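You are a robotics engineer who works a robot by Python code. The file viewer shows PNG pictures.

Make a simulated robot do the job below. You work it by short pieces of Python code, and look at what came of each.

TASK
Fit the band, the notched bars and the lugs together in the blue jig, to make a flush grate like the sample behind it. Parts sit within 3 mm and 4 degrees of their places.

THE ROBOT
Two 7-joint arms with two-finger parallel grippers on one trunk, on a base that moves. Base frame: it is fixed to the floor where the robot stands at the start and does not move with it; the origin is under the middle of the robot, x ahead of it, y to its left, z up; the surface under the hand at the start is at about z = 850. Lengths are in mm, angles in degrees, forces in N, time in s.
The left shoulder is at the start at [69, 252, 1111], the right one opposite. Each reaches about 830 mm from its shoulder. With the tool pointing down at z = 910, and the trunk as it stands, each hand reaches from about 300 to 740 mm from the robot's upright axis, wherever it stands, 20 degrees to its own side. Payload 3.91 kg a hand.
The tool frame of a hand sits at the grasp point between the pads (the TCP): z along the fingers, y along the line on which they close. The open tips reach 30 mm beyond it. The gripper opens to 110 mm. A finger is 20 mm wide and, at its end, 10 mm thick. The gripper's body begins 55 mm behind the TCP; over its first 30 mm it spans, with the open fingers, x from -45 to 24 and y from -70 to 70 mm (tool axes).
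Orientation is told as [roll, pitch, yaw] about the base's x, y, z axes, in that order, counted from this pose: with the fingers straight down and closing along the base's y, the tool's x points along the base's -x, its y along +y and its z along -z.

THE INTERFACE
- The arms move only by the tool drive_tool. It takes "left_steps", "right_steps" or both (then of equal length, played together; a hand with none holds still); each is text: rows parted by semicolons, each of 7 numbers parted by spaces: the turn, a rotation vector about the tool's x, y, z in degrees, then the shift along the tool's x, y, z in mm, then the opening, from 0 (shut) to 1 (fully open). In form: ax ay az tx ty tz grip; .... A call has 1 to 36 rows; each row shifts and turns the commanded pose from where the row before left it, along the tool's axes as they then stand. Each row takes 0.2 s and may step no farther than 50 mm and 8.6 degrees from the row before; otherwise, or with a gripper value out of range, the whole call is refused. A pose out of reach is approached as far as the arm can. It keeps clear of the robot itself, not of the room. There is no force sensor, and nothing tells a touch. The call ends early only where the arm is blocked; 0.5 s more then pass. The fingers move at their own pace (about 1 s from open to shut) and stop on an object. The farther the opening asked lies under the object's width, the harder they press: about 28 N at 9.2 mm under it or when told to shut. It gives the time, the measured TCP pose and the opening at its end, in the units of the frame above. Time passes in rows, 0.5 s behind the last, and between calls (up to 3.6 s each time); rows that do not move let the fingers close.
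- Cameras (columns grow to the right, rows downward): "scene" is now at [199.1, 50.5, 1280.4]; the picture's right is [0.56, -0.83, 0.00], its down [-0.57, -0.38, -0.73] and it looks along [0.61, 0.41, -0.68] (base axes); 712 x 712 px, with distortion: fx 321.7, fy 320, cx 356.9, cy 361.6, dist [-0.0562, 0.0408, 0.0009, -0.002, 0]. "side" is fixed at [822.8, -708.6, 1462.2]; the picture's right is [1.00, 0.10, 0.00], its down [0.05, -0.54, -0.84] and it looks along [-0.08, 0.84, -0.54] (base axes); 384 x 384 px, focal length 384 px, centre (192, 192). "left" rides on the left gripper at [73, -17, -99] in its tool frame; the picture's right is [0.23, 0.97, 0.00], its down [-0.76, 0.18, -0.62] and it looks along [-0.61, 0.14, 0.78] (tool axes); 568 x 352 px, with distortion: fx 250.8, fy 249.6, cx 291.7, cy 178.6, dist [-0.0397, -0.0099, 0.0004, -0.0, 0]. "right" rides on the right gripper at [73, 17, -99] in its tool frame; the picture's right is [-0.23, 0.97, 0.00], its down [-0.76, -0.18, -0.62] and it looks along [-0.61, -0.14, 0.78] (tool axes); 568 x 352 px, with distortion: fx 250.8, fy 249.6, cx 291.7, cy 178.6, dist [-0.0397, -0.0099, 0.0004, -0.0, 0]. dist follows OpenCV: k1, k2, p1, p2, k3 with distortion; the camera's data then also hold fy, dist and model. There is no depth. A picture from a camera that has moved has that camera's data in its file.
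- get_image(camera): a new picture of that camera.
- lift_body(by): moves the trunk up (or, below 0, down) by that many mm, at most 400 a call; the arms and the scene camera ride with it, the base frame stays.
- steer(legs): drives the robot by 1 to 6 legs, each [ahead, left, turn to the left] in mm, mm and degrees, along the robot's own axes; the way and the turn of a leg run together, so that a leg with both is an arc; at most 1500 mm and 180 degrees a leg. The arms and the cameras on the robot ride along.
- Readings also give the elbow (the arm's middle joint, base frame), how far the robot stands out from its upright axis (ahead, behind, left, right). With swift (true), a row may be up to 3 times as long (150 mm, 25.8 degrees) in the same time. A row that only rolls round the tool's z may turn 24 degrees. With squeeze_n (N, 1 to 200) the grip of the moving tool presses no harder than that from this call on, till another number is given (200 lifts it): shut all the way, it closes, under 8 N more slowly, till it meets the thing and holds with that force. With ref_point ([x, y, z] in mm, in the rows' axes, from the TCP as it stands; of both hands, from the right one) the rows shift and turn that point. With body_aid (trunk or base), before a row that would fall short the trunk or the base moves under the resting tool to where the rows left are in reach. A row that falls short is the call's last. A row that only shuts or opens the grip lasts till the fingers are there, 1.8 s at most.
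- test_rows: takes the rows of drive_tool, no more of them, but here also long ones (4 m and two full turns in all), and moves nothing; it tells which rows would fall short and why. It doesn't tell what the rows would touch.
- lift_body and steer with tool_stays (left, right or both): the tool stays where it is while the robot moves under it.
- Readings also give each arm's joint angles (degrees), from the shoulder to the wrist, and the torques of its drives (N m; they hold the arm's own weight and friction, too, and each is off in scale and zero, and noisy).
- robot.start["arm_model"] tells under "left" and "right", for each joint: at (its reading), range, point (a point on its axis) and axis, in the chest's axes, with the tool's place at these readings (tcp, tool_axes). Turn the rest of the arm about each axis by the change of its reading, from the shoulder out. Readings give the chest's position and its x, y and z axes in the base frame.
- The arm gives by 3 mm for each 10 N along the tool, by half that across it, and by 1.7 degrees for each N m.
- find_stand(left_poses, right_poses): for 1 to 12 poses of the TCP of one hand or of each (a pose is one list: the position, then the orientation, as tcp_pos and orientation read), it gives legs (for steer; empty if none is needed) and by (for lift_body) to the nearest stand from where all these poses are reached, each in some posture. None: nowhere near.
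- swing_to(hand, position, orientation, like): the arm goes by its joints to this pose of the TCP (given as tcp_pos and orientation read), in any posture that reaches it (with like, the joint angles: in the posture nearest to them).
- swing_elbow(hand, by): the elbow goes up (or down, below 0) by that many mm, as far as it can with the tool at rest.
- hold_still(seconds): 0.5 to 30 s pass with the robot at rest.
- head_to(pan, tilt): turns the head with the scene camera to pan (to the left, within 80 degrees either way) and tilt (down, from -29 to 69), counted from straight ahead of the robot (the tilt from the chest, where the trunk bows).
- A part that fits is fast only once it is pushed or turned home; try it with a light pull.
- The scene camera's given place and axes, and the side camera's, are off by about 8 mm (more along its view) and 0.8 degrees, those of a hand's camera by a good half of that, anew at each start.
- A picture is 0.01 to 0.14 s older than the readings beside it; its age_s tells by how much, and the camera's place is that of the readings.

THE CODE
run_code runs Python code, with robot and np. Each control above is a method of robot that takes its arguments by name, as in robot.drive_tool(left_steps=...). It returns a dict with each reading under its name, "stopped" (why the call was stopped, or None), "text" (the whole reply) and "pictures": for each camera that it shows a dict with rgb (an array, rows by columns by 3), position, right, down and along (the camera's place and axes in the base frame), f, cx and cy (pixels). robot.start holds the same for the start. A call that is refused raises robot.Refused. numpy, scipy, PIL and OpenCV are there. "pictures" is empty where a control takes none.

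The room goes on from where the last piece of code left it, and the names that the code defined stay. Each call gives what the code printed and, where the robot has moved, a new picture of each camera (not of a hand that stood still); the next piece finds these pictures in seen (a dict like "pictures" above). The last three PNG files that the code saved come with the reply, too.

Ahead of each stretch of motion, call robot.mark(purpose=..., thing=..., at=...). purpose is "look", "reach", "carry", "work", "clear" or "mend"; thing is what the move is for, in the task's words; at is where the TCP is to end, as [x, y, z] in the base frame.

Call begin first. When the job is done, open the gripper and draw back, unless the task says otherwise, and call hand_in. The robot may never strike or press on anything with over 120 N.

Request:
begin()

```text
The code runs in /workdir/runs/start0.
time: 0.0
left_tcp_pos: [275.9, 415.7, 1122.4]
left_orientation: [0.0, -0.1, 0.0]
left_opening: 110.1
left_joint angles: [64.1, 120.1, -8.4, 128.7, 127.9, -96.1, 29.1]
left_joint torques: [2.56, 8.89, 5.28, -4.88, -0.12, -0.13, 0.03]
left_elbow: [0.3, 542.9, 1260.0]
right_tcp_pos: [432.0, 11.0, 1173.6]
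right_orientation: [0.0, 0.0, 0.0]
right_opening: 110.1
right_joint angles: [137.6, 6.5, -68.4, 84.5, 107.9, -114.2, 85.5]
right_joint torques: [19.22, 0.28, 5.5, -1.18, 0.13, 0.2, -0.11]
right_elbow: [380.9, -262.8, 1224.7]
trunk travel left (down, up): [-375.0, 139.0]
robot x, y, heading: [-1.0, -0.7, 0.1]
stands out: [482.0, 300.0, 622.0, 332.0]
chest position: [51.7, 0.5, 1119.5]
chest axes: [[0.8749, 0.0, -0.4843], [0.0, 1.0, 0.0], [0.4843, 0.0, 0.8749]]
head pan, tilt: [33.9, 43.0]
at 0 s; pictures: scene, right, left, side
```

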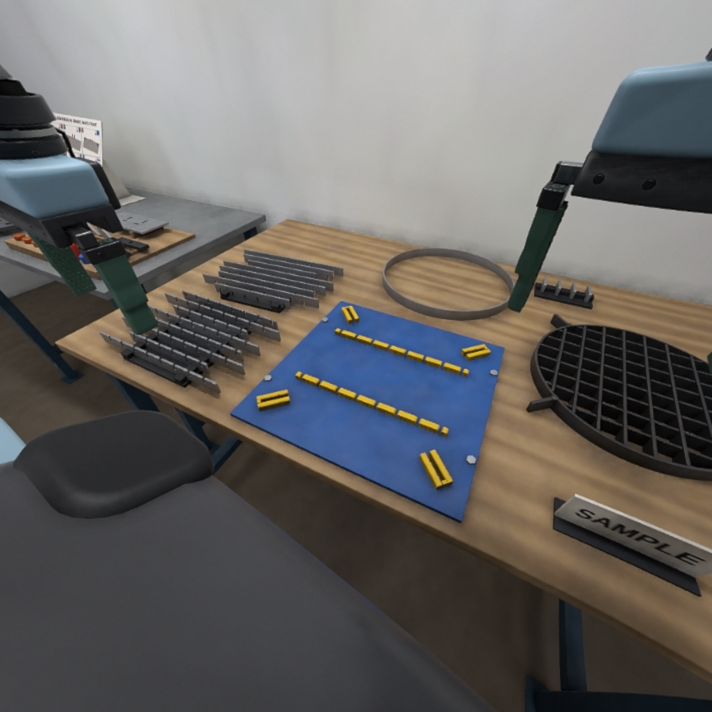

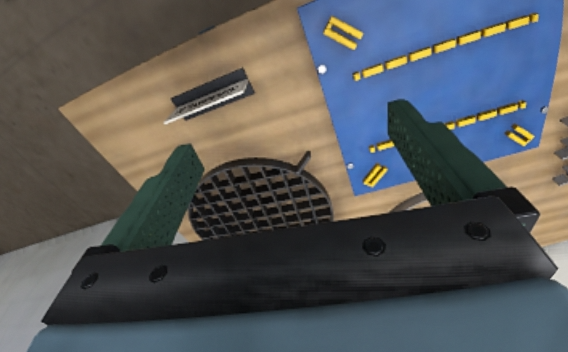

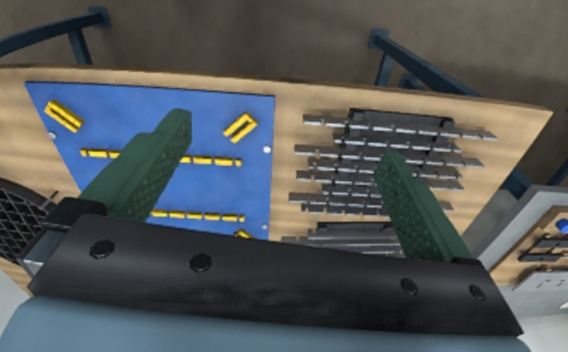

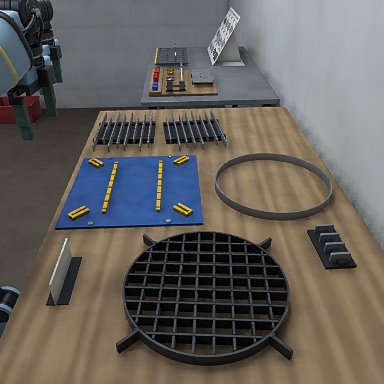

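```python
import cv2, numpy as np, json
from PIL import Image
st=robot.start
print({k:(v if k not in('pictures',) else None) for k,v in st.items() if k!='text'})
for c,p in st['pictures'].items():
    print(c,{k:v for k,v in p.items() if k!='rgb'})
def crop(rgb,box,s,name):
    im=Image.fromarray(rgb).crop(box); im=im.resize((int(im.width*s),int(im.height*s)),Image.BICUBIC); im.save(name)
P=st['pictures']
crop(P['scene']['rgb'],(80,220,400,420),4,'a.png')
crop(P['scene']['rgb'],(360,220,712,520),3.5,'b.png')
crop(P['side']['rgb'],(40,90,384,384),3.5,'c.png')
```

```text
{'stopped': None, 'time': 0.0, 'left_tcp_pos': [275.9, 415.7, 1122.4], 'left_orientation': [0.0, -0.1, 0.0], 'left_opening': 110.1, 'left_joint angles': [64.1, 120.1, -8.4, 128.7, 127.9, -96.1, 29.1], 'left_joint torques': [2.56, 8.89, 5.28, -4.88, -0.12, -0.13, 0.03], 'left_elbow': [0.3, 542.9, 1260.0], 'right_tcp_pos': [432.0, 11.0, 1173.6], 'right_orientation': [0.0, 0.0, 0.0], 'right_opening': 110.1, 'right_joint angles': [137.6, 6.5, -68.4, 84.5, 107.9, -114.2, 85.5], 'right_joint torques': [19.22, 0.28, 5.5, -1.18, 0.13, 0.2, -0.11], 'right_elbow': [380.9, -262.8, 1224.7], 'trunk travel left (down, up)': [-375.0, 139.0], 'robot x, y, heading': [-1.0, -0.7, 0.1], 'stands out': [482.0, 300.0, 622.0, 332.0], 'chest position': [51.7, 0.5, 1119.5], 'chest axes': [[0.8749, 0.0, -0.4843], [0.0, 1.0, 0.0], [0.4843, 0.0, 0.8749]], 'head pan, tilt': [33.9, 43.0], 'pictures': None, 'arm_model': {'left': {'at': [64.1, 120.1, -8.42, 128.69, 127.94, -96.14, 29.1], 'range': [[-66.0, 170.0], [-23.0, 147.0], [-147.0, 147.0], [2.0, 144.0], [-164.0, 164.0], [-115.0, 115.0], [-172.0, 172.0]], 'point': [[20.0, 182.0, 0.0], [20.0, 252.0, 0.0], [-25.0, 338.4, 21.9], [-113.8, 542.1, 97.9], [-44.5, 516.2, 169.3], [103.5, 415.2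, 276.7], [130.1, 415.2, 228.6]], 'axis': [[0.0, -1.0, 0.0], [0.4368, 0.0, 0.8996], [0.4512, -0.8651, -0.2191], [0.7059, 0.4962, -0.5056], [-0.7083, 0.4835, -0.5144], [-0.4254, -0.8738, -0.2355], [-0.4843, 0.0, 0.8749]], 'slides': [False, False, False, False, False, False, False], 'tcp': [195.5, 415.2, 110.5], 'tool_axes': [[-0.8749, 0.0, -0.4843], [0.0, 1.0, 0.0], [0.4843, 0.0, -0.8749]]}, 'right': {'at': [137.62, 6.48, -68.42, 84.53, 107.87, -114.25, 85.48], 'range': [[-66.0, 170.0], [-23.0, 147.0], [-147.0, 147.0], [2.0, 144.0], [-164.0, 164.0], [-115.0, 115.0], [-172.0, 172.0]], 'point': [[20.0, -182.0, 0.0], [20.0, -252.0, 0.0], [86.9, -263.3, 73.3], [236.8, -261.9, 254.0], [244.0, -178.5, 313.8], [215.6, 11.4, 396.1], [242.2, 11.4, 348.0]], 'axis': [[0.0, -1.0, 0.0], [0.7387, 0.0, -0.674], [0.6697, -0.1129, 0.734], [-0.7149, -0.3655, 0.5961], [-0.1361, 0.909, 0.394], [0.8721, -0.0787, 0.4829], [0.4844, 0.0, -0.8749]], 'slides': [False, False, False, False, False, False, False], 'tcp': [307.6, 11.4, 229.9], 'tool_axes': [[-0.8749, 0.0, -0.4844], [0.0, 1.0, 0.0], [0.4844, 0.0, -0.8749]]}}}
scene {'position': array([ 199.1,   50.5, 1280.4]), 'right': array([ 0.5578, -0.83  ,  0.    ]), 'down': array([-0.566 , -0.3804, -0.7314]), 'along': array([ 0.6071,  0.408 , -0.6819]), 'f': 321.7, 'cx': 356.9, 'cy': 361.6, 'fy': 320.0, 'dist': array([-0.0562,  0.0408,  0.0009, -0.002 ,  0.    ]), 'model': 'radial', 'age_s': 0.041}
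right {'position': array([ 358.8,   28.2, 1270.2]), 'right': array([ 0.227 ,  0.9739, -0.0018]), 'down': array([ 0.7622, -0.1765,  0.6228]), 'along': array([ 0.6062, -0.1427, -0.7824]), 'f': 250.8, 'cx': 291.7, 'cy': 178.6, 'fy': 249.6, 'dist': array([-0.0397, -0.0099,  0.0004, -0.    ,  0.    ]), 'model': 'radial', 'age_s': 0.04}
left {'position': array([ 203.2,  397. , 1221.3]), 'right': array([-2.277e-01,  9.737e-01,  1.000e-04]), 'down': array([0.7611, 0.178 , 0.6238]), 'along': array([ 0.6074,  0.1421, -0.7816]), 'f': 250.8, 'cx': 291.7, 'cy': 178.6, 'fy': 249.6, 'dist': array([-0.0397, -0.0099,  0.0004, -0.    ,  0.    ]), 'model': 'radial', 'age_s': 0.042}
side {'position': array([ 822.8, -708.6, 1462.2]), 'right': array([0.9954, 0.0955, 0.    ]), 'down': array([ 0.0516, -0.5382, -0.8412]), 'along': array([-0.0804,  0.8374, -0.5407]), 'f': 384.4, 'cx': 192.0, 'cy': 192.0, 'age_s': 0.018}
at 0 s; pictures: a.png, b.png, c.png
```

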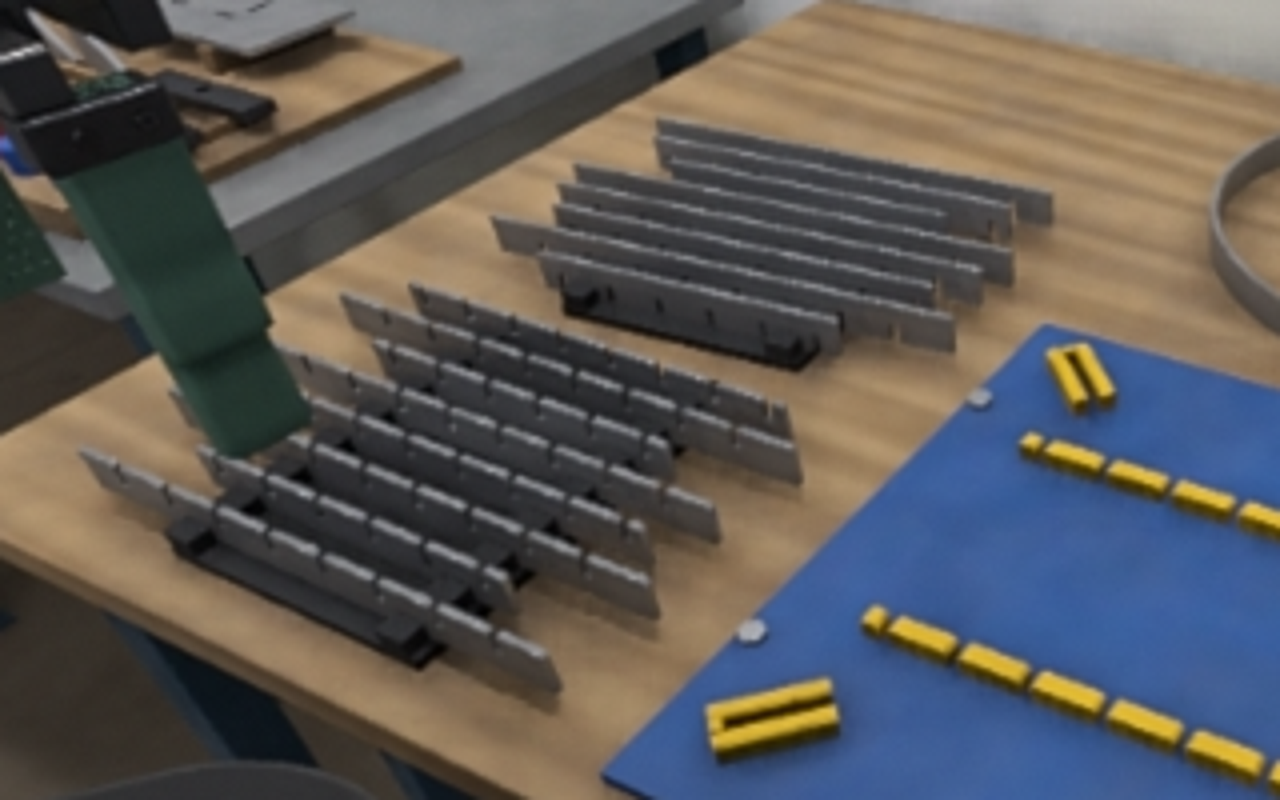

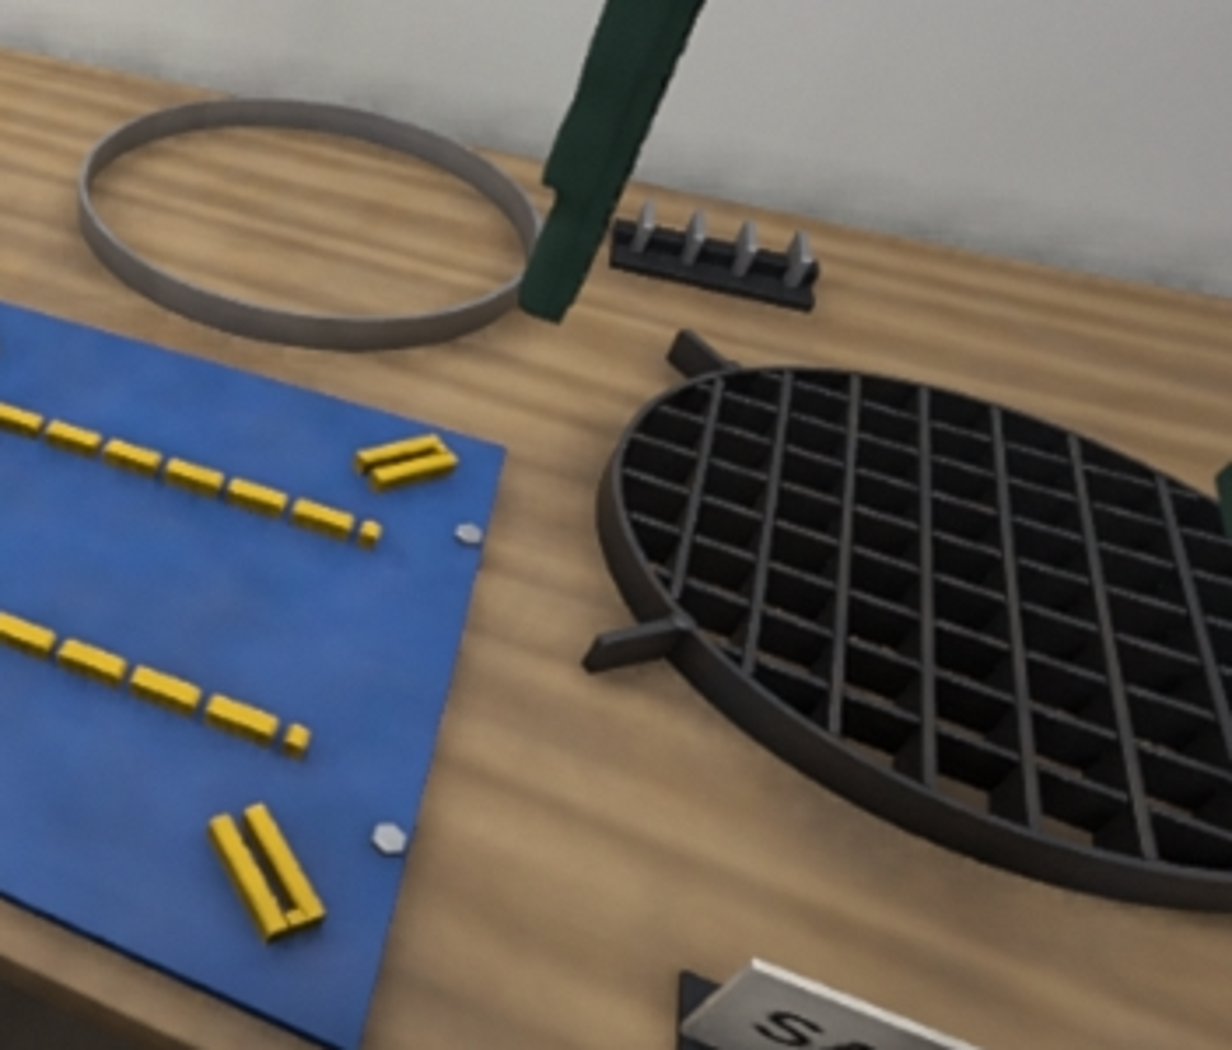

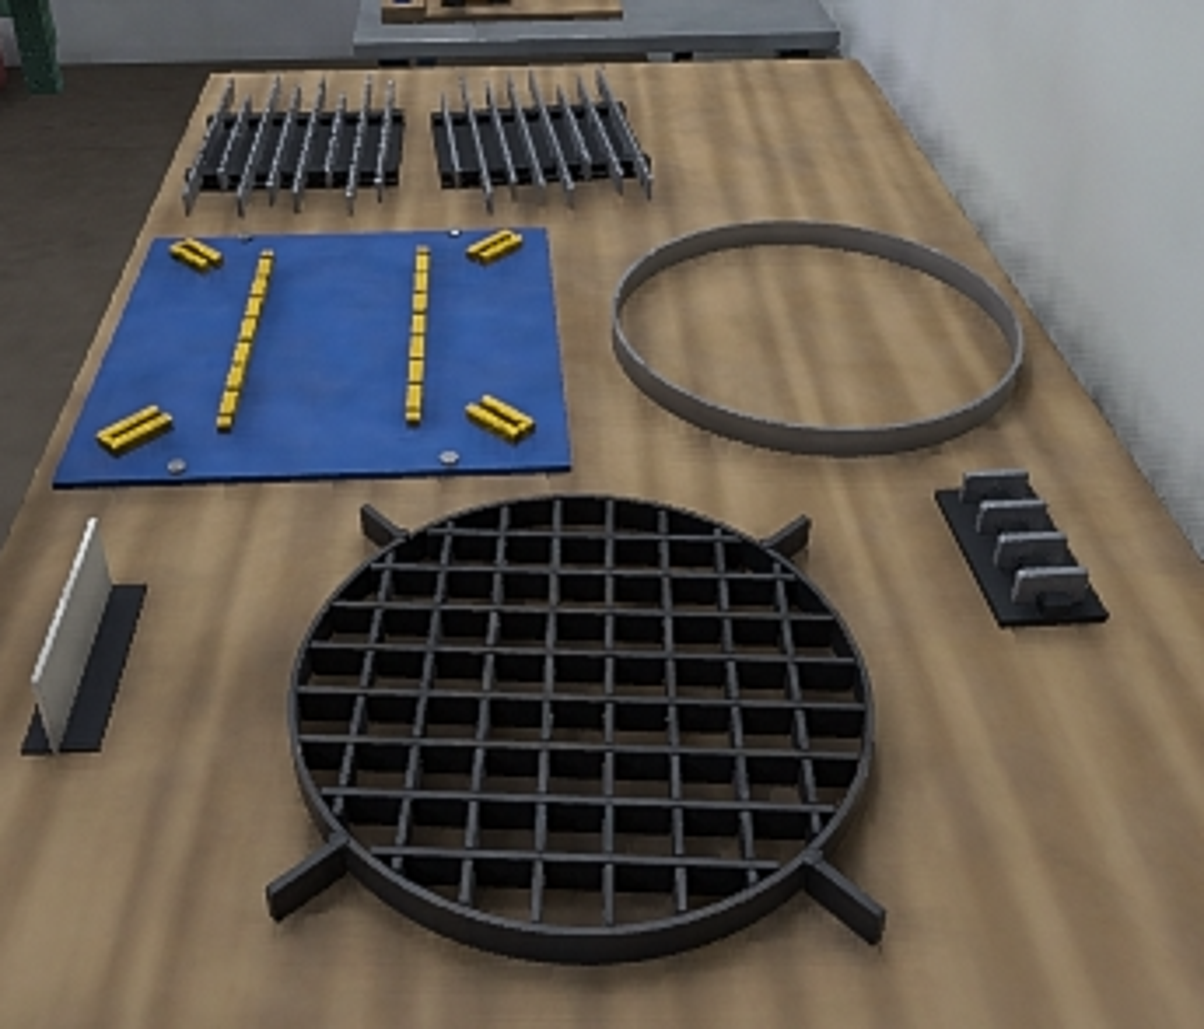

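```python
import time
from scipy.spatial.transform import Rotation as Rot
from scipy.optimize import least_squares
def camR(p): return np.array([p['right'],p['down'],p['along']],float)
def proj(p,X):
    X=np.asarray(X,float); Y=(X-p['position'])@camR(p).T
    x=Y[...,0]/Y[...,2]; y=Y[...,1]/Y[...,2]
    if 'dist' in p:
        k1,k2,p1,p2,k3=p['dist']; r2=x*x+y*y; rad=1+k1*r2+k2*r2**2+k3*r2**3
        x,y=x*rad+2*p1*x*y+p2*(r2+2*x*x), y*rad+p1*(r2+2*y*y)+2*p2*x*y
    return np.stack([p['f']*x+p['cx'],p.get('fy',p['f'])*y+p['cy']],-1)
def ray(p,uv):
    uv=np.asarray(uv,float); xd=(uv[...,0]-p['cx'])/p['f']; yd=(uv[...,1]-p['cy'])/p.get('fy',p['f'])
    x,y=xd.copy(),yd.copy()
    if 'dist' in p:
        k1,k2,p1,p2,k3=p['dist']
        for _ in range(30):
            r2=x*x+y*y; rad=1+k1*r2+k2*r2**2+k3*r2**3
            x,y=(xd-(2*p1*x*y+p2*(r2+2*x*x)))/rad,(yd-(p1*(r2+2*y*y)+2*p2*x*y))/rad
    d=np.stack([x,y,np.ones_like(x)],-1)@camR(p)
    return d/np.linalg.norm(d,axis=-1,keepdims=True)
def onz(p,uv,z):
    d=ray(p,uv); t=(z-p['position'][2])/d[...,2]
    return p['position']+d*t[...,None]
def topdown(p,x0,x1,y0,y1,z,s,name=None,grid=50):
    # picture: up = +x, left = +y
    xs=np.arange(x1,x0,-1/s); ys=np.arange(y1,y0,-1/s)
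    X,Y=np.meshgrid(xs,ys,indexing='ij')
    W=np.stack([X,Y,np.full_like(X,z)],-1)
    uv=proj(p,W).astype(np.float32)
    dd=(W-p['position'])@camR(p).T
    bad=(dd[...,2]<=1)|((dd[...,0]**2+dd[...,1]**2)>2.6*dd[...,2]**2)
    uv[bad]=-100
    im=cv2.remap(p['rgb'],uv[...,0],uv[...,1],cv2.INTER_CUBIC)
    if grid:
        for x in np.arange(np.ceil(x0/grid)*grid,x1,grid):
            r=int(round((x1-x)*s)); cv2.line(im,(0,r),(12,r),(255,0,0),1); cv2.putText(im,str(int(x)),(14,r+4),0,0.4,(255,255,0),1)
            for y in np.arange(np.ceil(y0/grid)*grid,y1,grid):
                c=int(round((y1-y)*s)); cv2.drawMarker(im,(c,r),(255,0,0),cv2.MARKER_CROSS,5,1)
        for y in np.arange(np.ceil(y0/grid)*grid,y1,grid):
            c=int(round((y1-y)*s)); cv2.putText(im,str(int(y)),(c-12,12),0,0.4,(255,255,0),1)
    if name: Image.fromarray(im).save(name)
    return im
S0=P
topdown(P['scene'],200,1150,-350,950,855,1.0,'a.png')
topdown(P['side'],200,1150,-350,950,855,1.0,'b.png')
topdown(P['left'],200,800,0,950,855,1.3,'c.png');
```

```text
at 0 s; pictures: a.png, b.png, c.png
```

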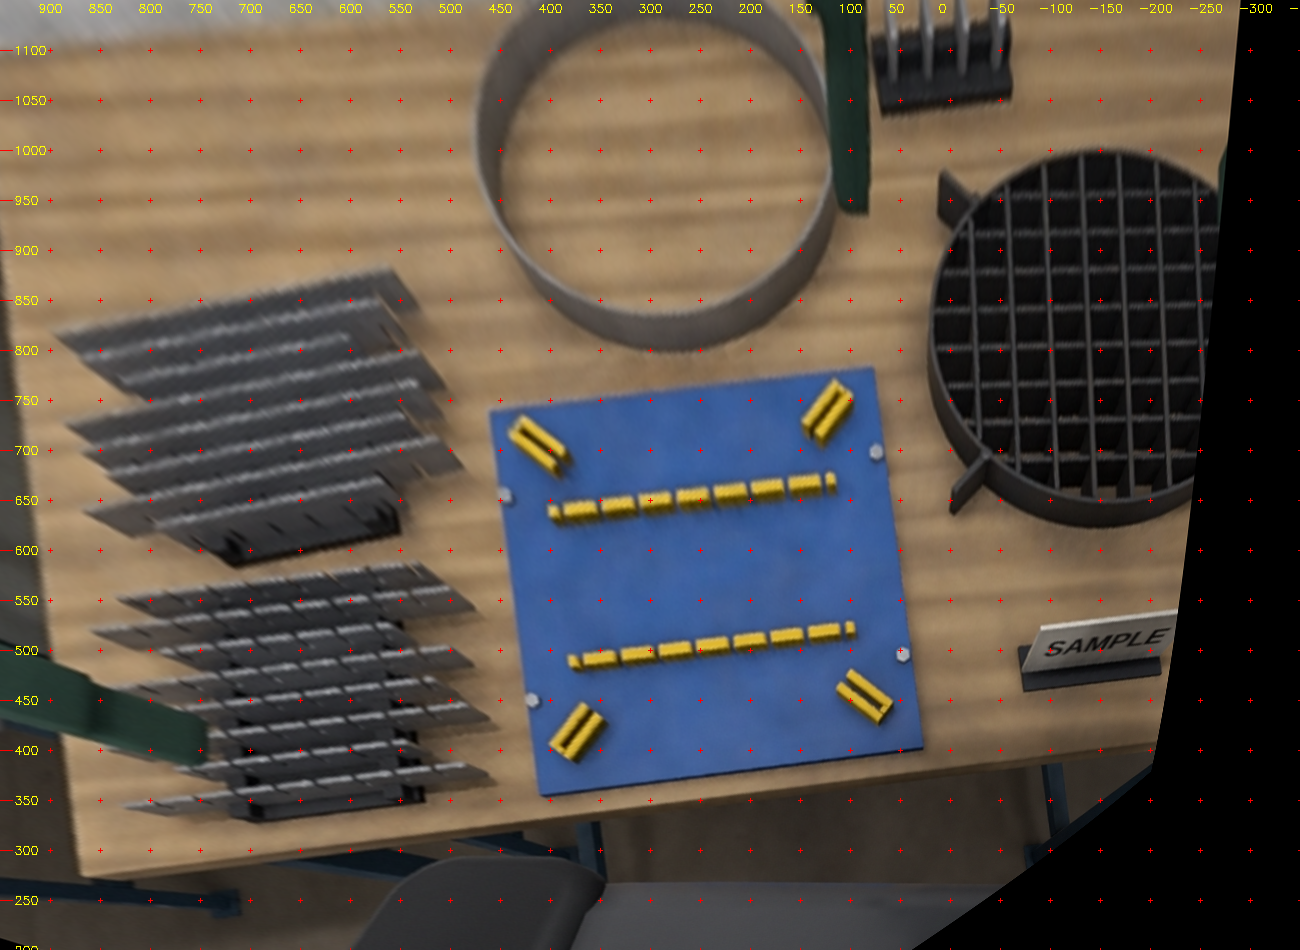

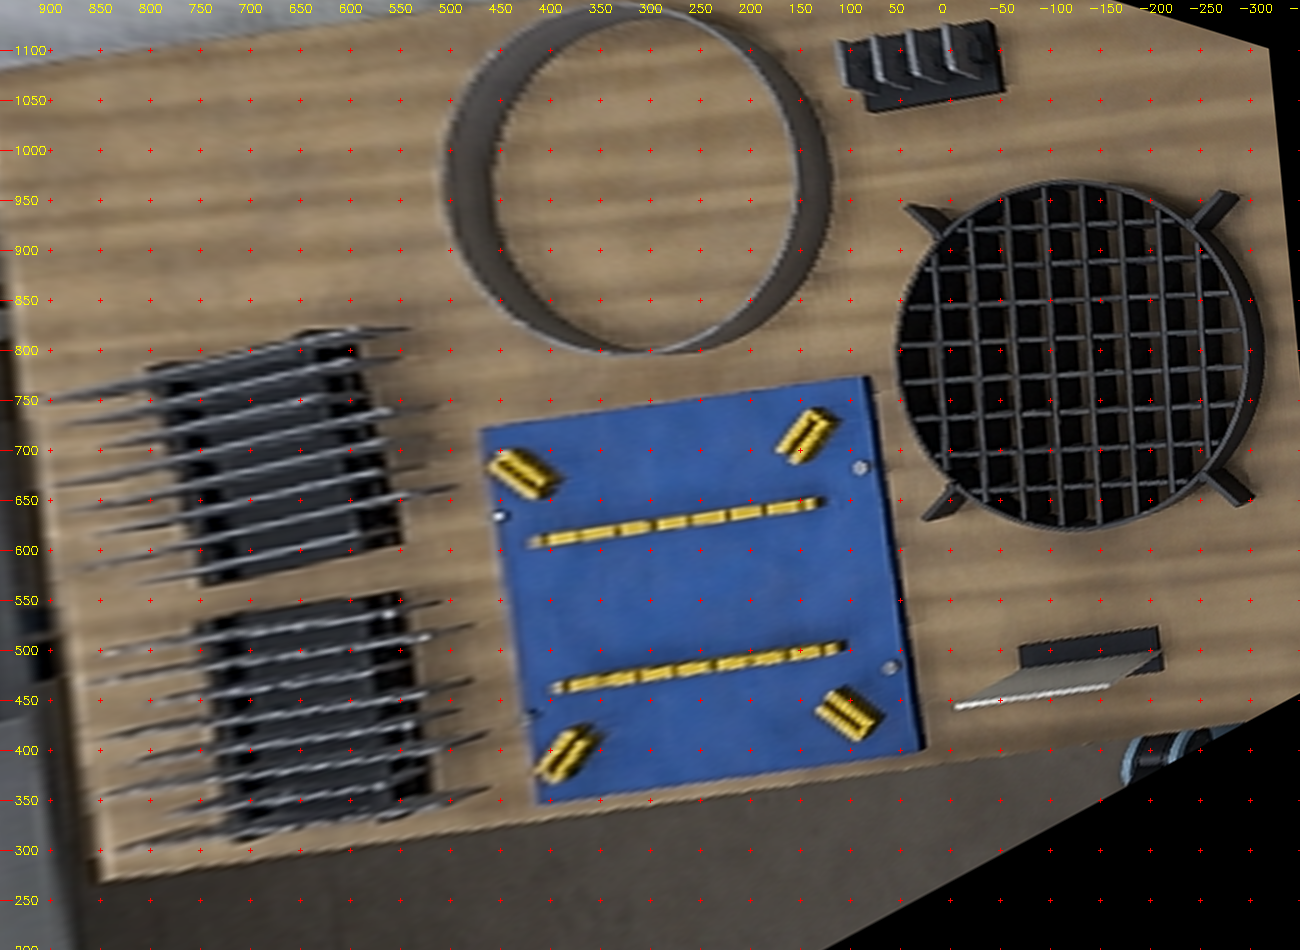

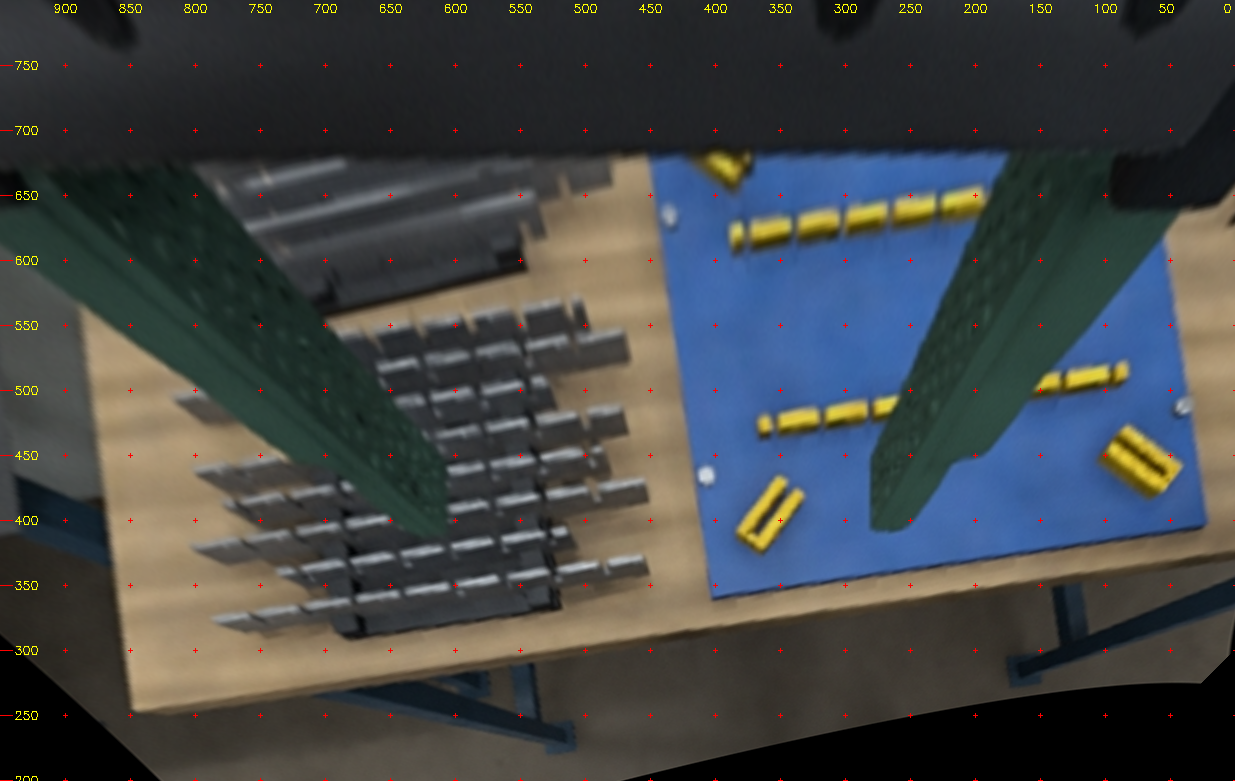

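```python
def fs(l=None,r=None):
    kw={}
    if l: kw['left_poses']=l
    if r: kw['right_poses']=r
    try:
        o=robot.find_stand(**kw); print(o['text'])
    except Exception as e: print('ERR',e)
z=890
print('band both'); fs([[945,455,z,0,0,7],[545,405,z,0,0,7]],[[985,125,z,0,0,7],[585,75,z,0,0,7]])
print('band pick'); fs([[945,455,z,0,0,7]],[[985,125,z,0,0,7]])
print('lug'); fs(None,[[1080,10,z+10,0,0,7]])
print('lug tilt'); fs(None,[[1080,10,z+10,0,-30,7]])
print('bars'); fs([[340,620,z+10,0,0,-83],[790,690,z+10,0,0,-80],[565,100,z,0,0,7],[565,380,z,0,0,7],[430,220,z,0,0,-83],[700,260,z,0,0,-83]])
Image.fromarray(cv2.resize(P['side']['rgb'],None,fx=3,fy=3,interpolation=cv2.INTER_CUBIC)).save('a.png')
Image.fromarray(cv2.resize(P['left']['rgb'],None,fx=2.5,fy=2.5,interpolation=cv2.INTER_CUBIC)).save('b.png')
crop(P['scene']['rgb'],(0,90,280,330),4,'c.png')
```

```text
band both
legs: None
by: None
band pick
legs: None
by: None
lug
legs: [[825.0, -525.0, 0.0], [0.0, 0.0, 90.0]]
by: 0.0
lug tilt
legs: [[300.0, 150.0, 0.0], [0.0, 0.0, 30.0]]
by: 100.0
bars
legs: [[75.0, 300.0, 0.0], [0.0, 0.0, -60.0]]
by: 100.0
at 0 s; pictures: scene, side, a.png, b.png, c.png
```

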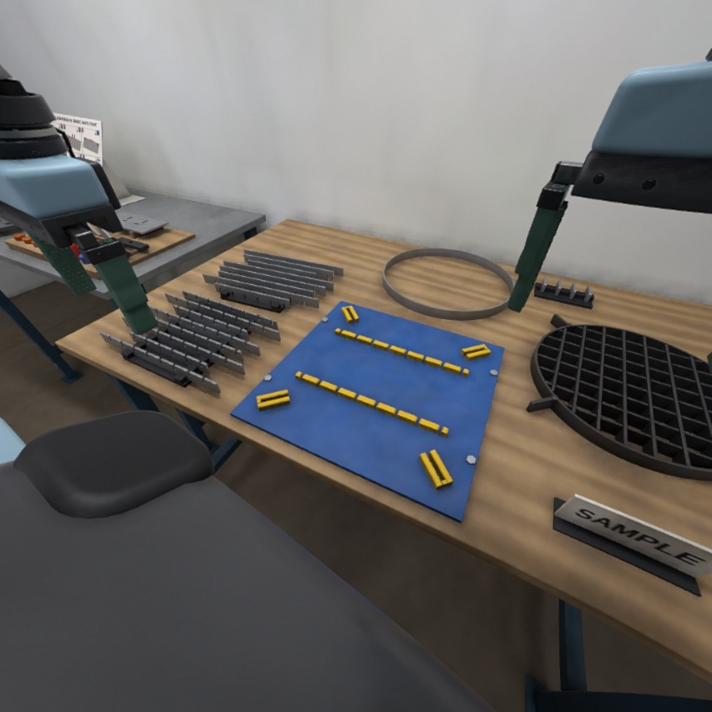

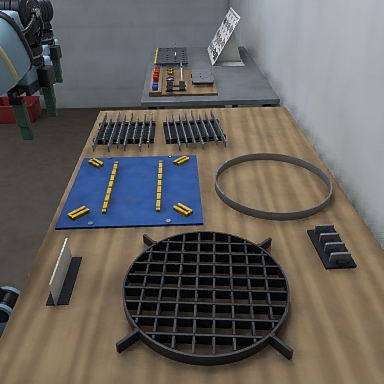

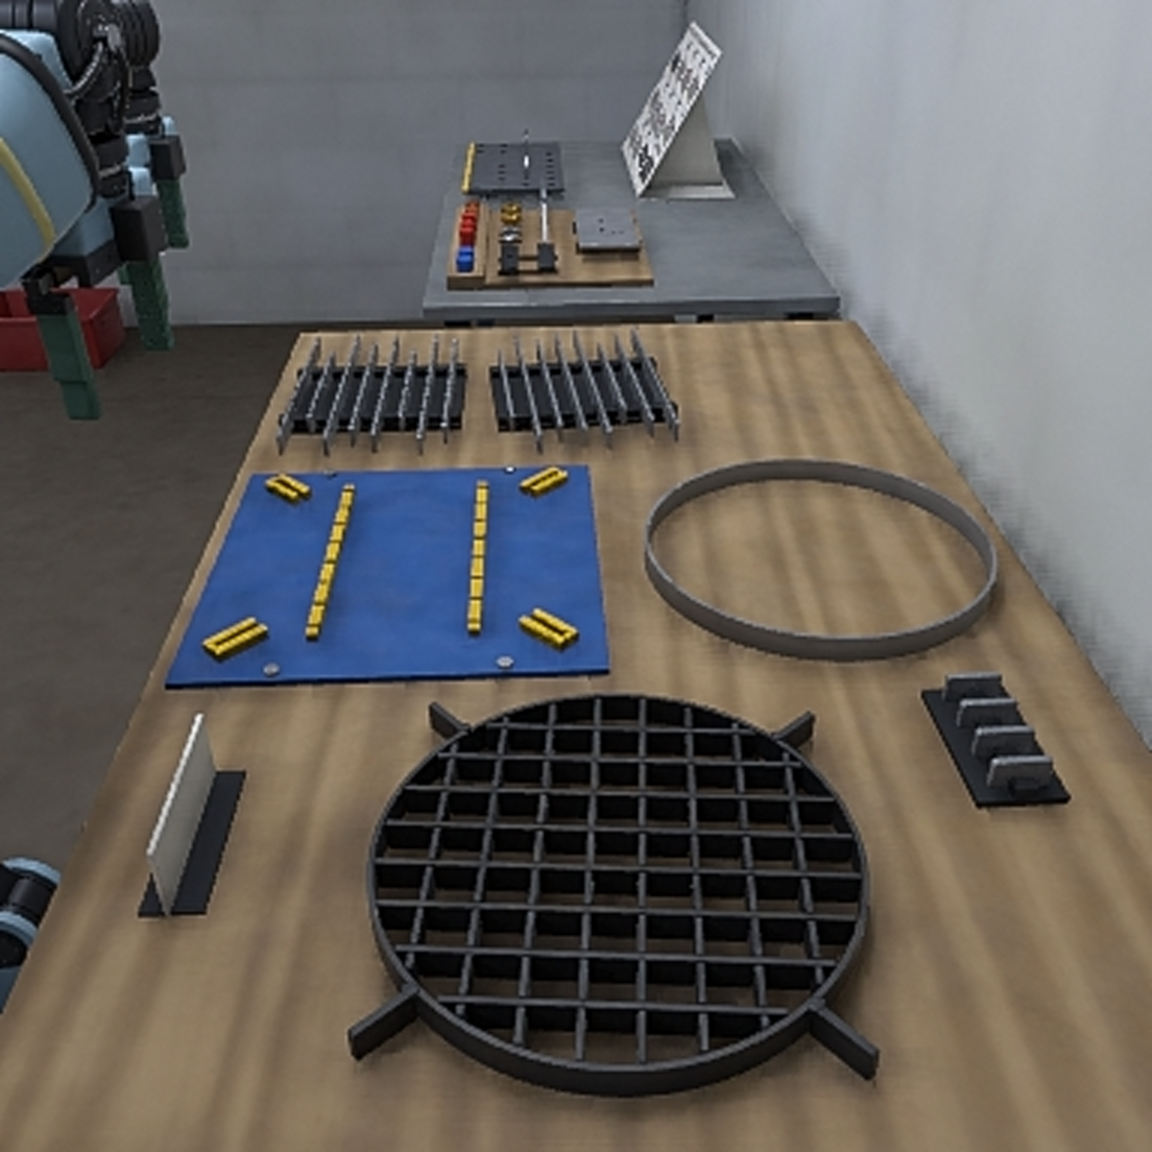

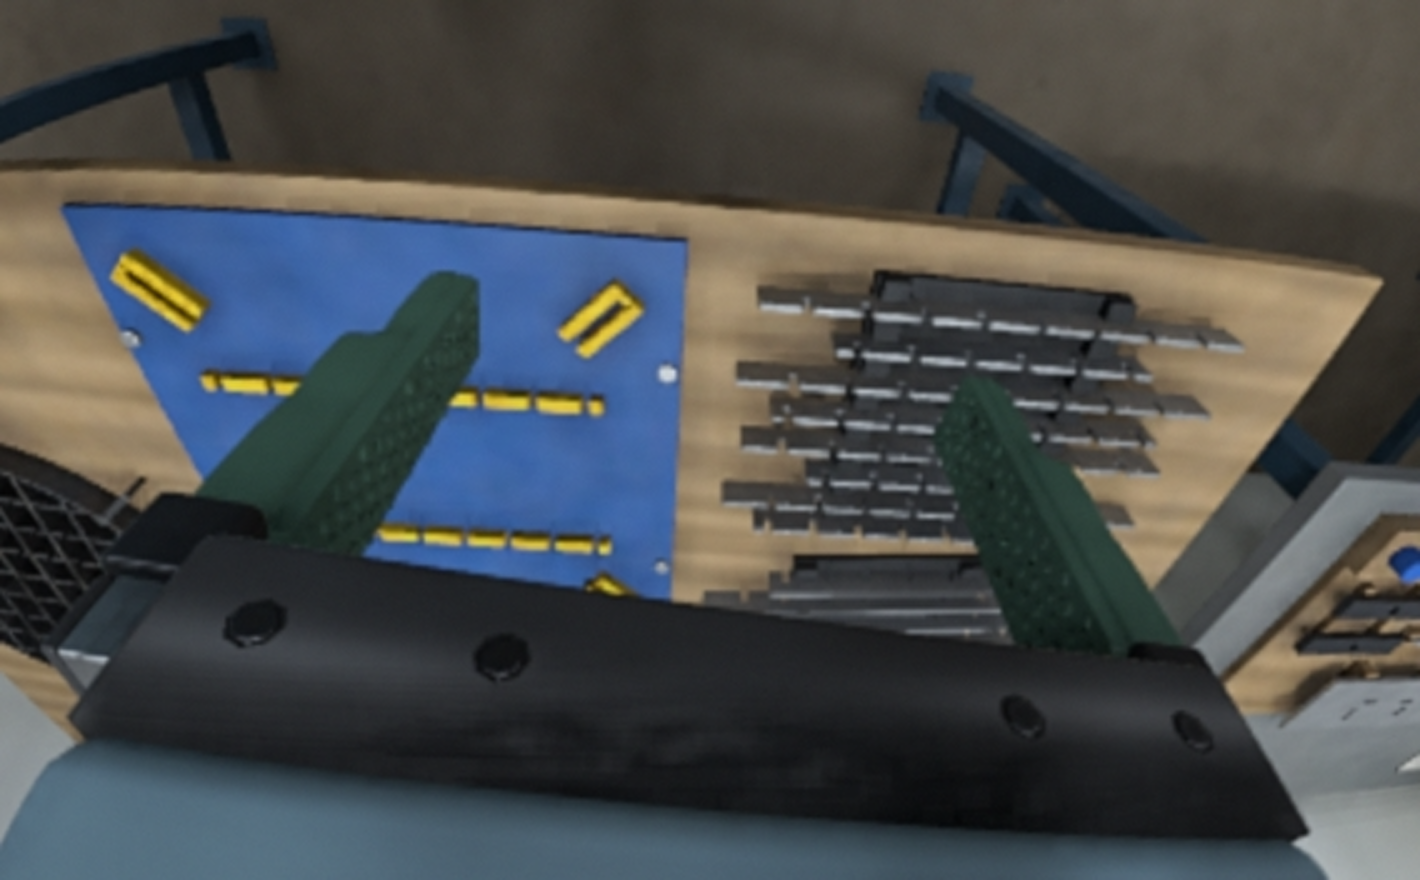

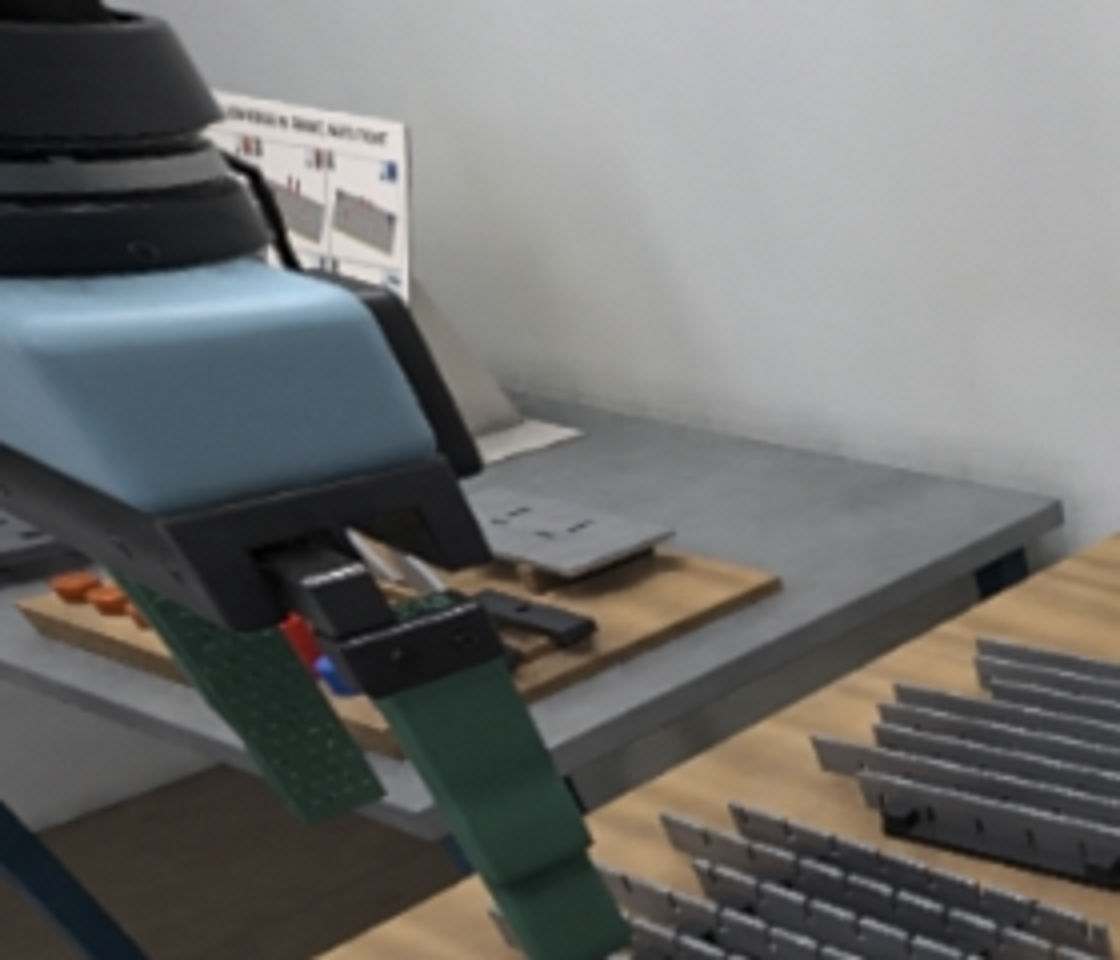

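```python
print('legs',onz(P['left'],[[98,17],[378,39]],0))
print('table corner R',onz(P['right'],[[60,107]],850),' L',onz(P['left'],[[552,111]],850))
a=np.radians(7.2); U=np.array([np.cos(a),np.sin(a)]); V=np.array([-np.sin(a),np.cos(a)])
for d in (700,750,800,850,900,950,1000):
    for pit in (0,-20):
        c=np.array([565,240])+U*(d-565)
        l=c+V*165; r=c-V*165
        print(d,pit,end=' '); 
        o=robot.find_stand(left_poses=[[l[0],l[1],890,0,pit,7]],right_poses=[[r[0],r[1],890,0,pit,7]]); print(o.get('legs'),o.get('by'))
```

```text
legs [[ 475.62826955 -389.26390373    0.        ]
 [ 302.79462152  807.50923283    0.        ]]
table corner R [[ 425.47655464 -421.99735639  850.        ]]  L [[253.61109168 850.7417024  850.        ]]
700 0 [[225.0, 75.0, 0.0]] 0.0
700 -20 [[150.0, 75.0, 0.0]] 0.0
750 0 [[225.0, 150.0, 0.0]] 0.0
750 -20 [[225.0, 75.0, 0.0]] 0.0
800 0 [[300.0, 0.0, 0.0], [0.0, 0.0, 15.0]] 0.0
800 -20 [[225.0, 150.0, 0.0]] 0.0
850 0 [[300.0, 225.0, 0.0]] 100.0
850 -20 [[225.0, 300.0, 0.0]] 0.0
900 0 [[300.0, 300.0, 0.0]] 100.0
900 -20 [[300.0, 300.0, 0.0]] 100.0
950 0 None None
950 -20 [[300.0, 225.0, 0.0]] 100.0
1000 0 None None
1000 -20 None None
at 0 s; pictures: scene, side
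```

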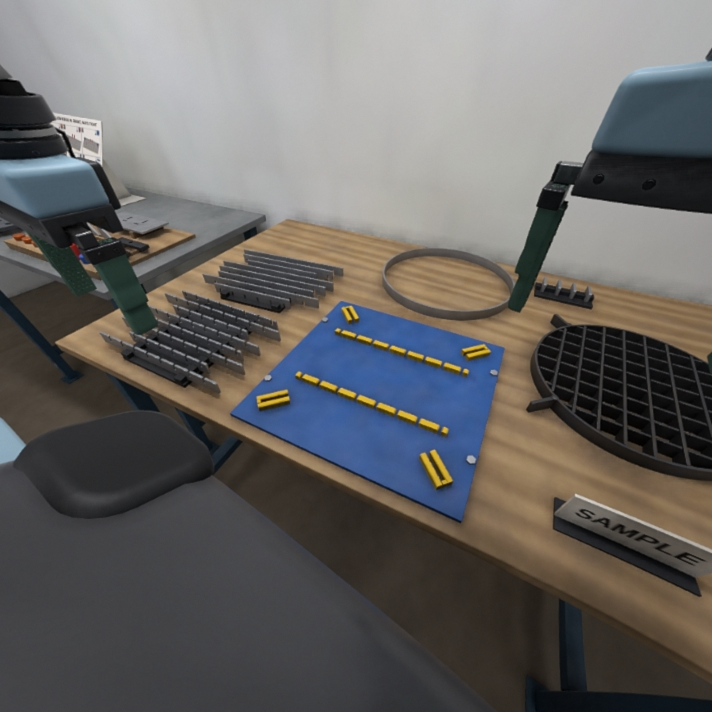

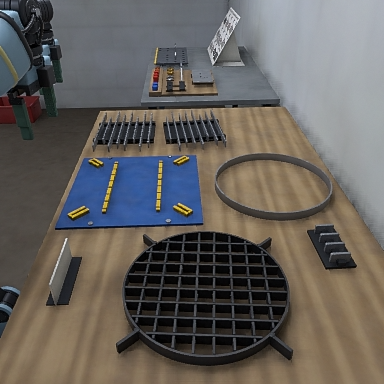

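```python
AM=st['arm_model']
R0=np.diag([-1.,1.,-1.])
def ori2R(o): return Rot.from_euler('xyz',o,degrees=True).as_matrix()@R0
def R2ori(R): return Rot.from_matrix(R@R0.T).as_euler('xyz',degrees=True)
def fk(hand,q):
    m=AM[hand]; R=np.eye(3); t=np.zeros(3); pts=[]
    for i in range(7):
        ax=np.array(m['axis'][i]); pt=np.array(m['point'][i])
        pts.append(R@pt+t)
        Ri=Rot.from_rotvec(ax/np.linalg.norm(ax)*np.radians(q[i]-m['at'][i])).as_matrix()
        t=t+R@(pt-Ri@pt); R=R@Ri
    return R@np.array(m['tcp'])+t, R@np.array(m['tool_axes']).T, np.array(pts)
CH_P=np.array([51.7,0.5,1119.5]); CH_R=np.array(st['chest axes']).T
def chest_at(x,y,h):
    Rz=Rot.from_euler('z',h,degrees=True).as_matrix()
    return Rz@CH_P+[x,y,0], Rz@CH_R
def ik(hand,p,R,chest,q0,w=0.02):
    cp,cR=chest; pl=cR.T@(np.array(p)-cp); Rl=cR.T@R
    rg=np.array(AM[hand]['range']); q0=np.clip(q0,rg[:,0]+3.1,rg[:,1]-3.1)
    def f(q):
        a,b,_=fk(hand,q)
        return np.r_[a-pl,np.degrees(Rot.from_matrix(b@Rl.T).as_rotvec())*3,w*(q-q0)]
    s=least_squares(f,q0,bounds=(rg[:,0]+3,rg[:,1]-3))
    pts=fk(hand,s.x)[2]@cR.T+cp
    return s.x,np.linalg.norm(s.fun[:6]),pts
for h in ('left','right'):
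    a,b,pts=fk(h,AM[h]['at']); print(CH_R@a+CH_P,R2ori(CH_R@b)); print(np.round(pts@CH_R.T+CH_P))
TH=7.5
a=np.radians(TH); U=np.array([np.cos(a),np.sin(a)]); V=np.array([-np.sin(a),np.cos(a)])
def uv(u,v,z=None): 
    p=u*U+v*V
    return p if z is None else np.r_[p,z]
np.set_printoptions(precision=2,suppress=True,linewidth=150)
ch=chest_at(*uv(275,162),TH)
for pit in (0,-10,-15,-20,-25):
    for h,s in (('left',1),('right',-1)):
        q,e,pts=ik(h,uv(995,162+s*165,890),ori2R([0,pit,TH]),ch,np.array(AM[h]['at']))
        print(pit,h,q,round(e,1),pts[3])
print(robot.test_rows(left_steps='0 0 30 100 0 0 1; 0 20 0 0 50 0 1')['text'])
```

```text
[ 276.2581  415.7    1121.4958] [0. 0. 0.]
[[  69.  182. 1110.]
 [  69.  252. 1110.]
 [  40.  339. 1151.]
 [  -0.  543. 1260.]
 [  95.  517. 1289.]
 [ 276.  416. 1311.]
 [ 276.  416. 1256.]]
[ 432.15981   11.9     1171.66883] [ 0.         -0.00501258  0.        ]
[[  69. -182. 1110.]
 [  69. -252. 1110.]
 [ 163. -263. 1142.]
 [ 382. -261. 1227.]
 [ 417. -178. 1276.]
 [ 432.   12. 1362.]
 [ 432.   12. 1307.]]
0 left [-63.   144.    86.51  76.94  87.13 -63.    41.68] 95.1 [ 548.85  663.29 1098.14]
0 right [116.1   -2.35 -87.91  10.88  87.05 -85.24  13.25] 9.6 [ 675.3    42.57 1094.38]
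-10 left [-63.   144.    85.5   79.2   80.44 -59.1   45.23] 78.5 [ 548.8   663.31 1097.61]
-10 right [115.73  10.31 -89.36  38.09  83.24 -78.7   28.37] 0.0 [ 686.24  -30.29 1091.39]
-15 left [-63.   144.    84.84  80.38  76.68 -57.16  47.53] 70.6 [ 548.77  663.33 1097.27]
-15 right [115.57  14.94 -90.15  48.19  79.75 -74.59  34.66] 0.0 [ 686.18  -57.25 1090.25]
-20 left [-63.   144.    84.06  81.6   72.57 -55.25  50.25] 63.2 [ 548.73  663.36 1096.87]
-20 right [115.45  18.41 -91.14  55.92  75.71 -70.64  40.17] 0.0 [ 684.69  -77.48 1089.3 ]
-25 left [-63.   144.    83.16  82.85  68.03 -53.39  53.46] 56.2 [ 548.68  663.39 1096.4 ]
-25 right [115.32  21.22 -92.26  62.29  71.04 -66.94  45.51] 0.0 [ 682.57  -93.73 1088.28]
every row is in reach
at 0 s; pictures: scene, side
```

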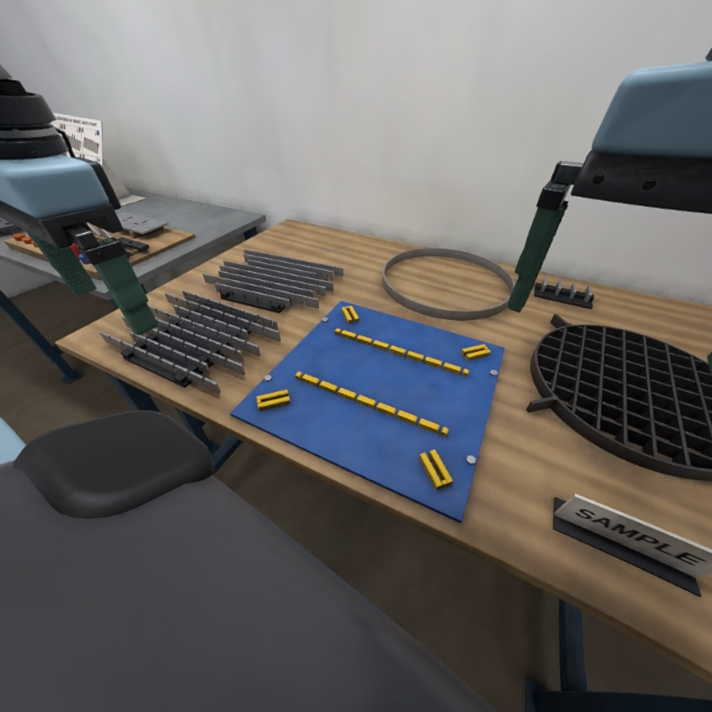

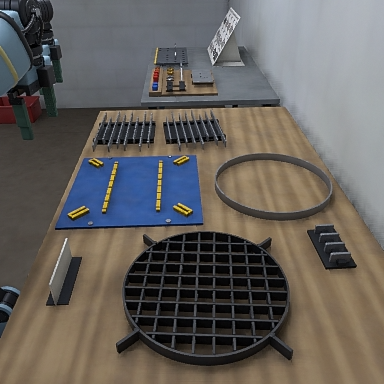

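```python
from scipy.spatial.transform import Slerp
import pickle,os
CMD={h:dict(p=np.array(st[h+'_tcp_pos'],float),R=ori2R(st[h+'_orientation']),g=1.0) for h in('left','right')}
LAST={k:v for k,v in st.items() if k!='pictures'}
def W(p,R,g=None,v=45,blend=0): return dict(p=np.array(p,float),R=R,g=g,v=v,blend=blend)
def plan(wps,start=None,acc=22.0,wmax=8.2):
    """wps: {hand:[waypoints]} equal length; v in mm per row. returns {hand:[(p,R,g)]}"""
    hands=list(wps); n=len(wps[hands[0]]); K=200
    start=start or CMD
    D={}
    for h in hands:
        L=[dict(start[h])]+[dict(w) for w in wps[h]]
        for i in range(1,n+1):
            if L[i]['g'] is None: L[i]['g']=L[i-1]['g']
        D[h]=L
    s=np.linspace(0,n,n*K+1)
    seg=np.minimum(s.astype(int),n-1)
    # barycentric weights over the waypoints, with rounded corners
    Wt=np.zeros((len(s),n+1)); Wt[np.arange(len(s)),seg]=1-(s-seg); Wt[np.arange(len(s)),seg+1]=s-seg
    ln=[max(max(np.linalg.norm(D[h][i+1]['p']-D[h][i]['p']) for h in hands),1e-6) for i in range(n)]
    for i in range(1,n):
        b=D[hands[0]][i]['blend']
        if b>0:
            fa=min(b/ln[i-1],0.5); fb=min(b/ln[i],0.5)
            idx=np.where((s>=i-fa)&(s<=i+fb))[0]
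            t=np.where(s[idx]<i,0.5*(s[idx]-(i-fa))/fa,0.5+0.5*(s[idx]-i)/fb)
            Wt[idx]=0
            Wt[idx,i-1]=(1-t)**2*fa; Wt[idx,i+1]=t**2*fb; Wt[idx,i]=1-Wt[idx,i-1]-Wt[idx,i+1]
    sp=Wt@np.arange(n+1)
    PP={};RR={};GG={}; ds=np.zeros(len(s)-1); vl=np.full(len(s)-1,1e9)
    vseg=np.array([D[hands[0]][i+1]['v'] for i in range(n)],float)[seg[:-1]]
    for h in hands:
        PP[h]=Wt@np.array([w['p'] for w in D[h]]); GG[h]=Wt@np.array([w['g'] for w in D[h]])
        RR[h]=Slerp(np.arange(n+1),Rot.from_matrix([w['R'] for w in D[h]]))(np.clip(sp,0,n))
        dp=np.linalg.norm(np.diff(PP[h],axis=0),axis=1); da=np.degrees((RR[h][:-1].inv()*RR[h][1:]).magnitude())
        ds=np.maximum(ds,np.maximum(dp,da*47/wmax))
    ds=np.maximum(ds,1e-6)
    v=np.r_[np.minimum(vseg,47),0.]; v[1:-1]=np.minimum(v[1:-1],v[:-2]); v[0]=0
    for i in range(1,n):
        if D[hands[0]][i]['blend']==0: v[i*K]=min(v[i*K],8)
    for i in range(1,len(v)): v[i]=min(v[i],np.sqrt(v[i-1]**2+2*acc*ds[i-1]))
    for i in range(len(v)-2,-1,-1): v[i]=min(v[i],np.sqrt(v[i+1]**2+2*acc*ds[i]))
    T=np.r_[0,np.cumsum(2*ds/(v[:-1]+v[1:]))]
    N=max(1,int(np.ceil(T[-1]-0.02))); ts=np.arange(1,N+1)*T[-1]/N
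    fi=np.interp(ts,T,np.arange(len(s))); out={}
    for h in hands:
        ar=np.arange(len(s))
        p=np.stack([np.interp(fi,ar,PP[h][:,k]) for k in range(3)],1); g=np.interp(fi,ar,GG[h])
        R=Slerp(ar,RR[h])(np.clip(fi,0,len(s)-1)).as_matrix()
        out[h]=[(p[k],R[k],float(np.clip(g[k],0,1))) for k in range(N)]
    return out
def torows(seq,s0):
    p,R=s0['p'],s0['R']; rows=[]
    for (p1,R1,g) in seq:
        rv=np.degrees(Rot.from_matrix(R.T@R1).as_rotvec()); t=R.T@(p1-p)
        rows.append('%.4f %.4f %.4f %.3f %.3f %.3f %.4f'%(*rv,*t,g)); p,R=p1,R1
    return '; '.join(rows)
def test(seqs,start=None):
    start=start or CMD
    o=robot.test_rows(**{h+'_steps':torows(seqs[h],start[h]) for h in seqs}); print('test:',len(list(seqs.values())[0]),'rows:',o['text']); return o
def G(mm): return mm/110.
Rb=ori2R([0,-15,0])
for h,s in (('left',1),('right',-1)):
    test(plan({h:[W([690,s*165,990],Rb,G(50),blend=30),W([720,s*165,890],Rb,v=20)]}))
print(robot.test_rows(left_steps='0 0 30 100 0 0 1; 0 20 0 0 50 0 1').keys())
```

```text
test: 18 rows: left hand would fall short: row 11, 12, 13, 14, 15, 17 (row 11: joint 2 at its end (1 is at the shoulder); short by 22.0 mm and 1.0 degrees; another posture of the arm reaches the last pose; with body_aid the robot looks for a place from which the rows are in reach)
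test: 15 rows: every row is in reach
dict_keys(['stopped', 'text', 'every row is in reach', 'pictures'])
at 0 s; pictures: scene, side
```

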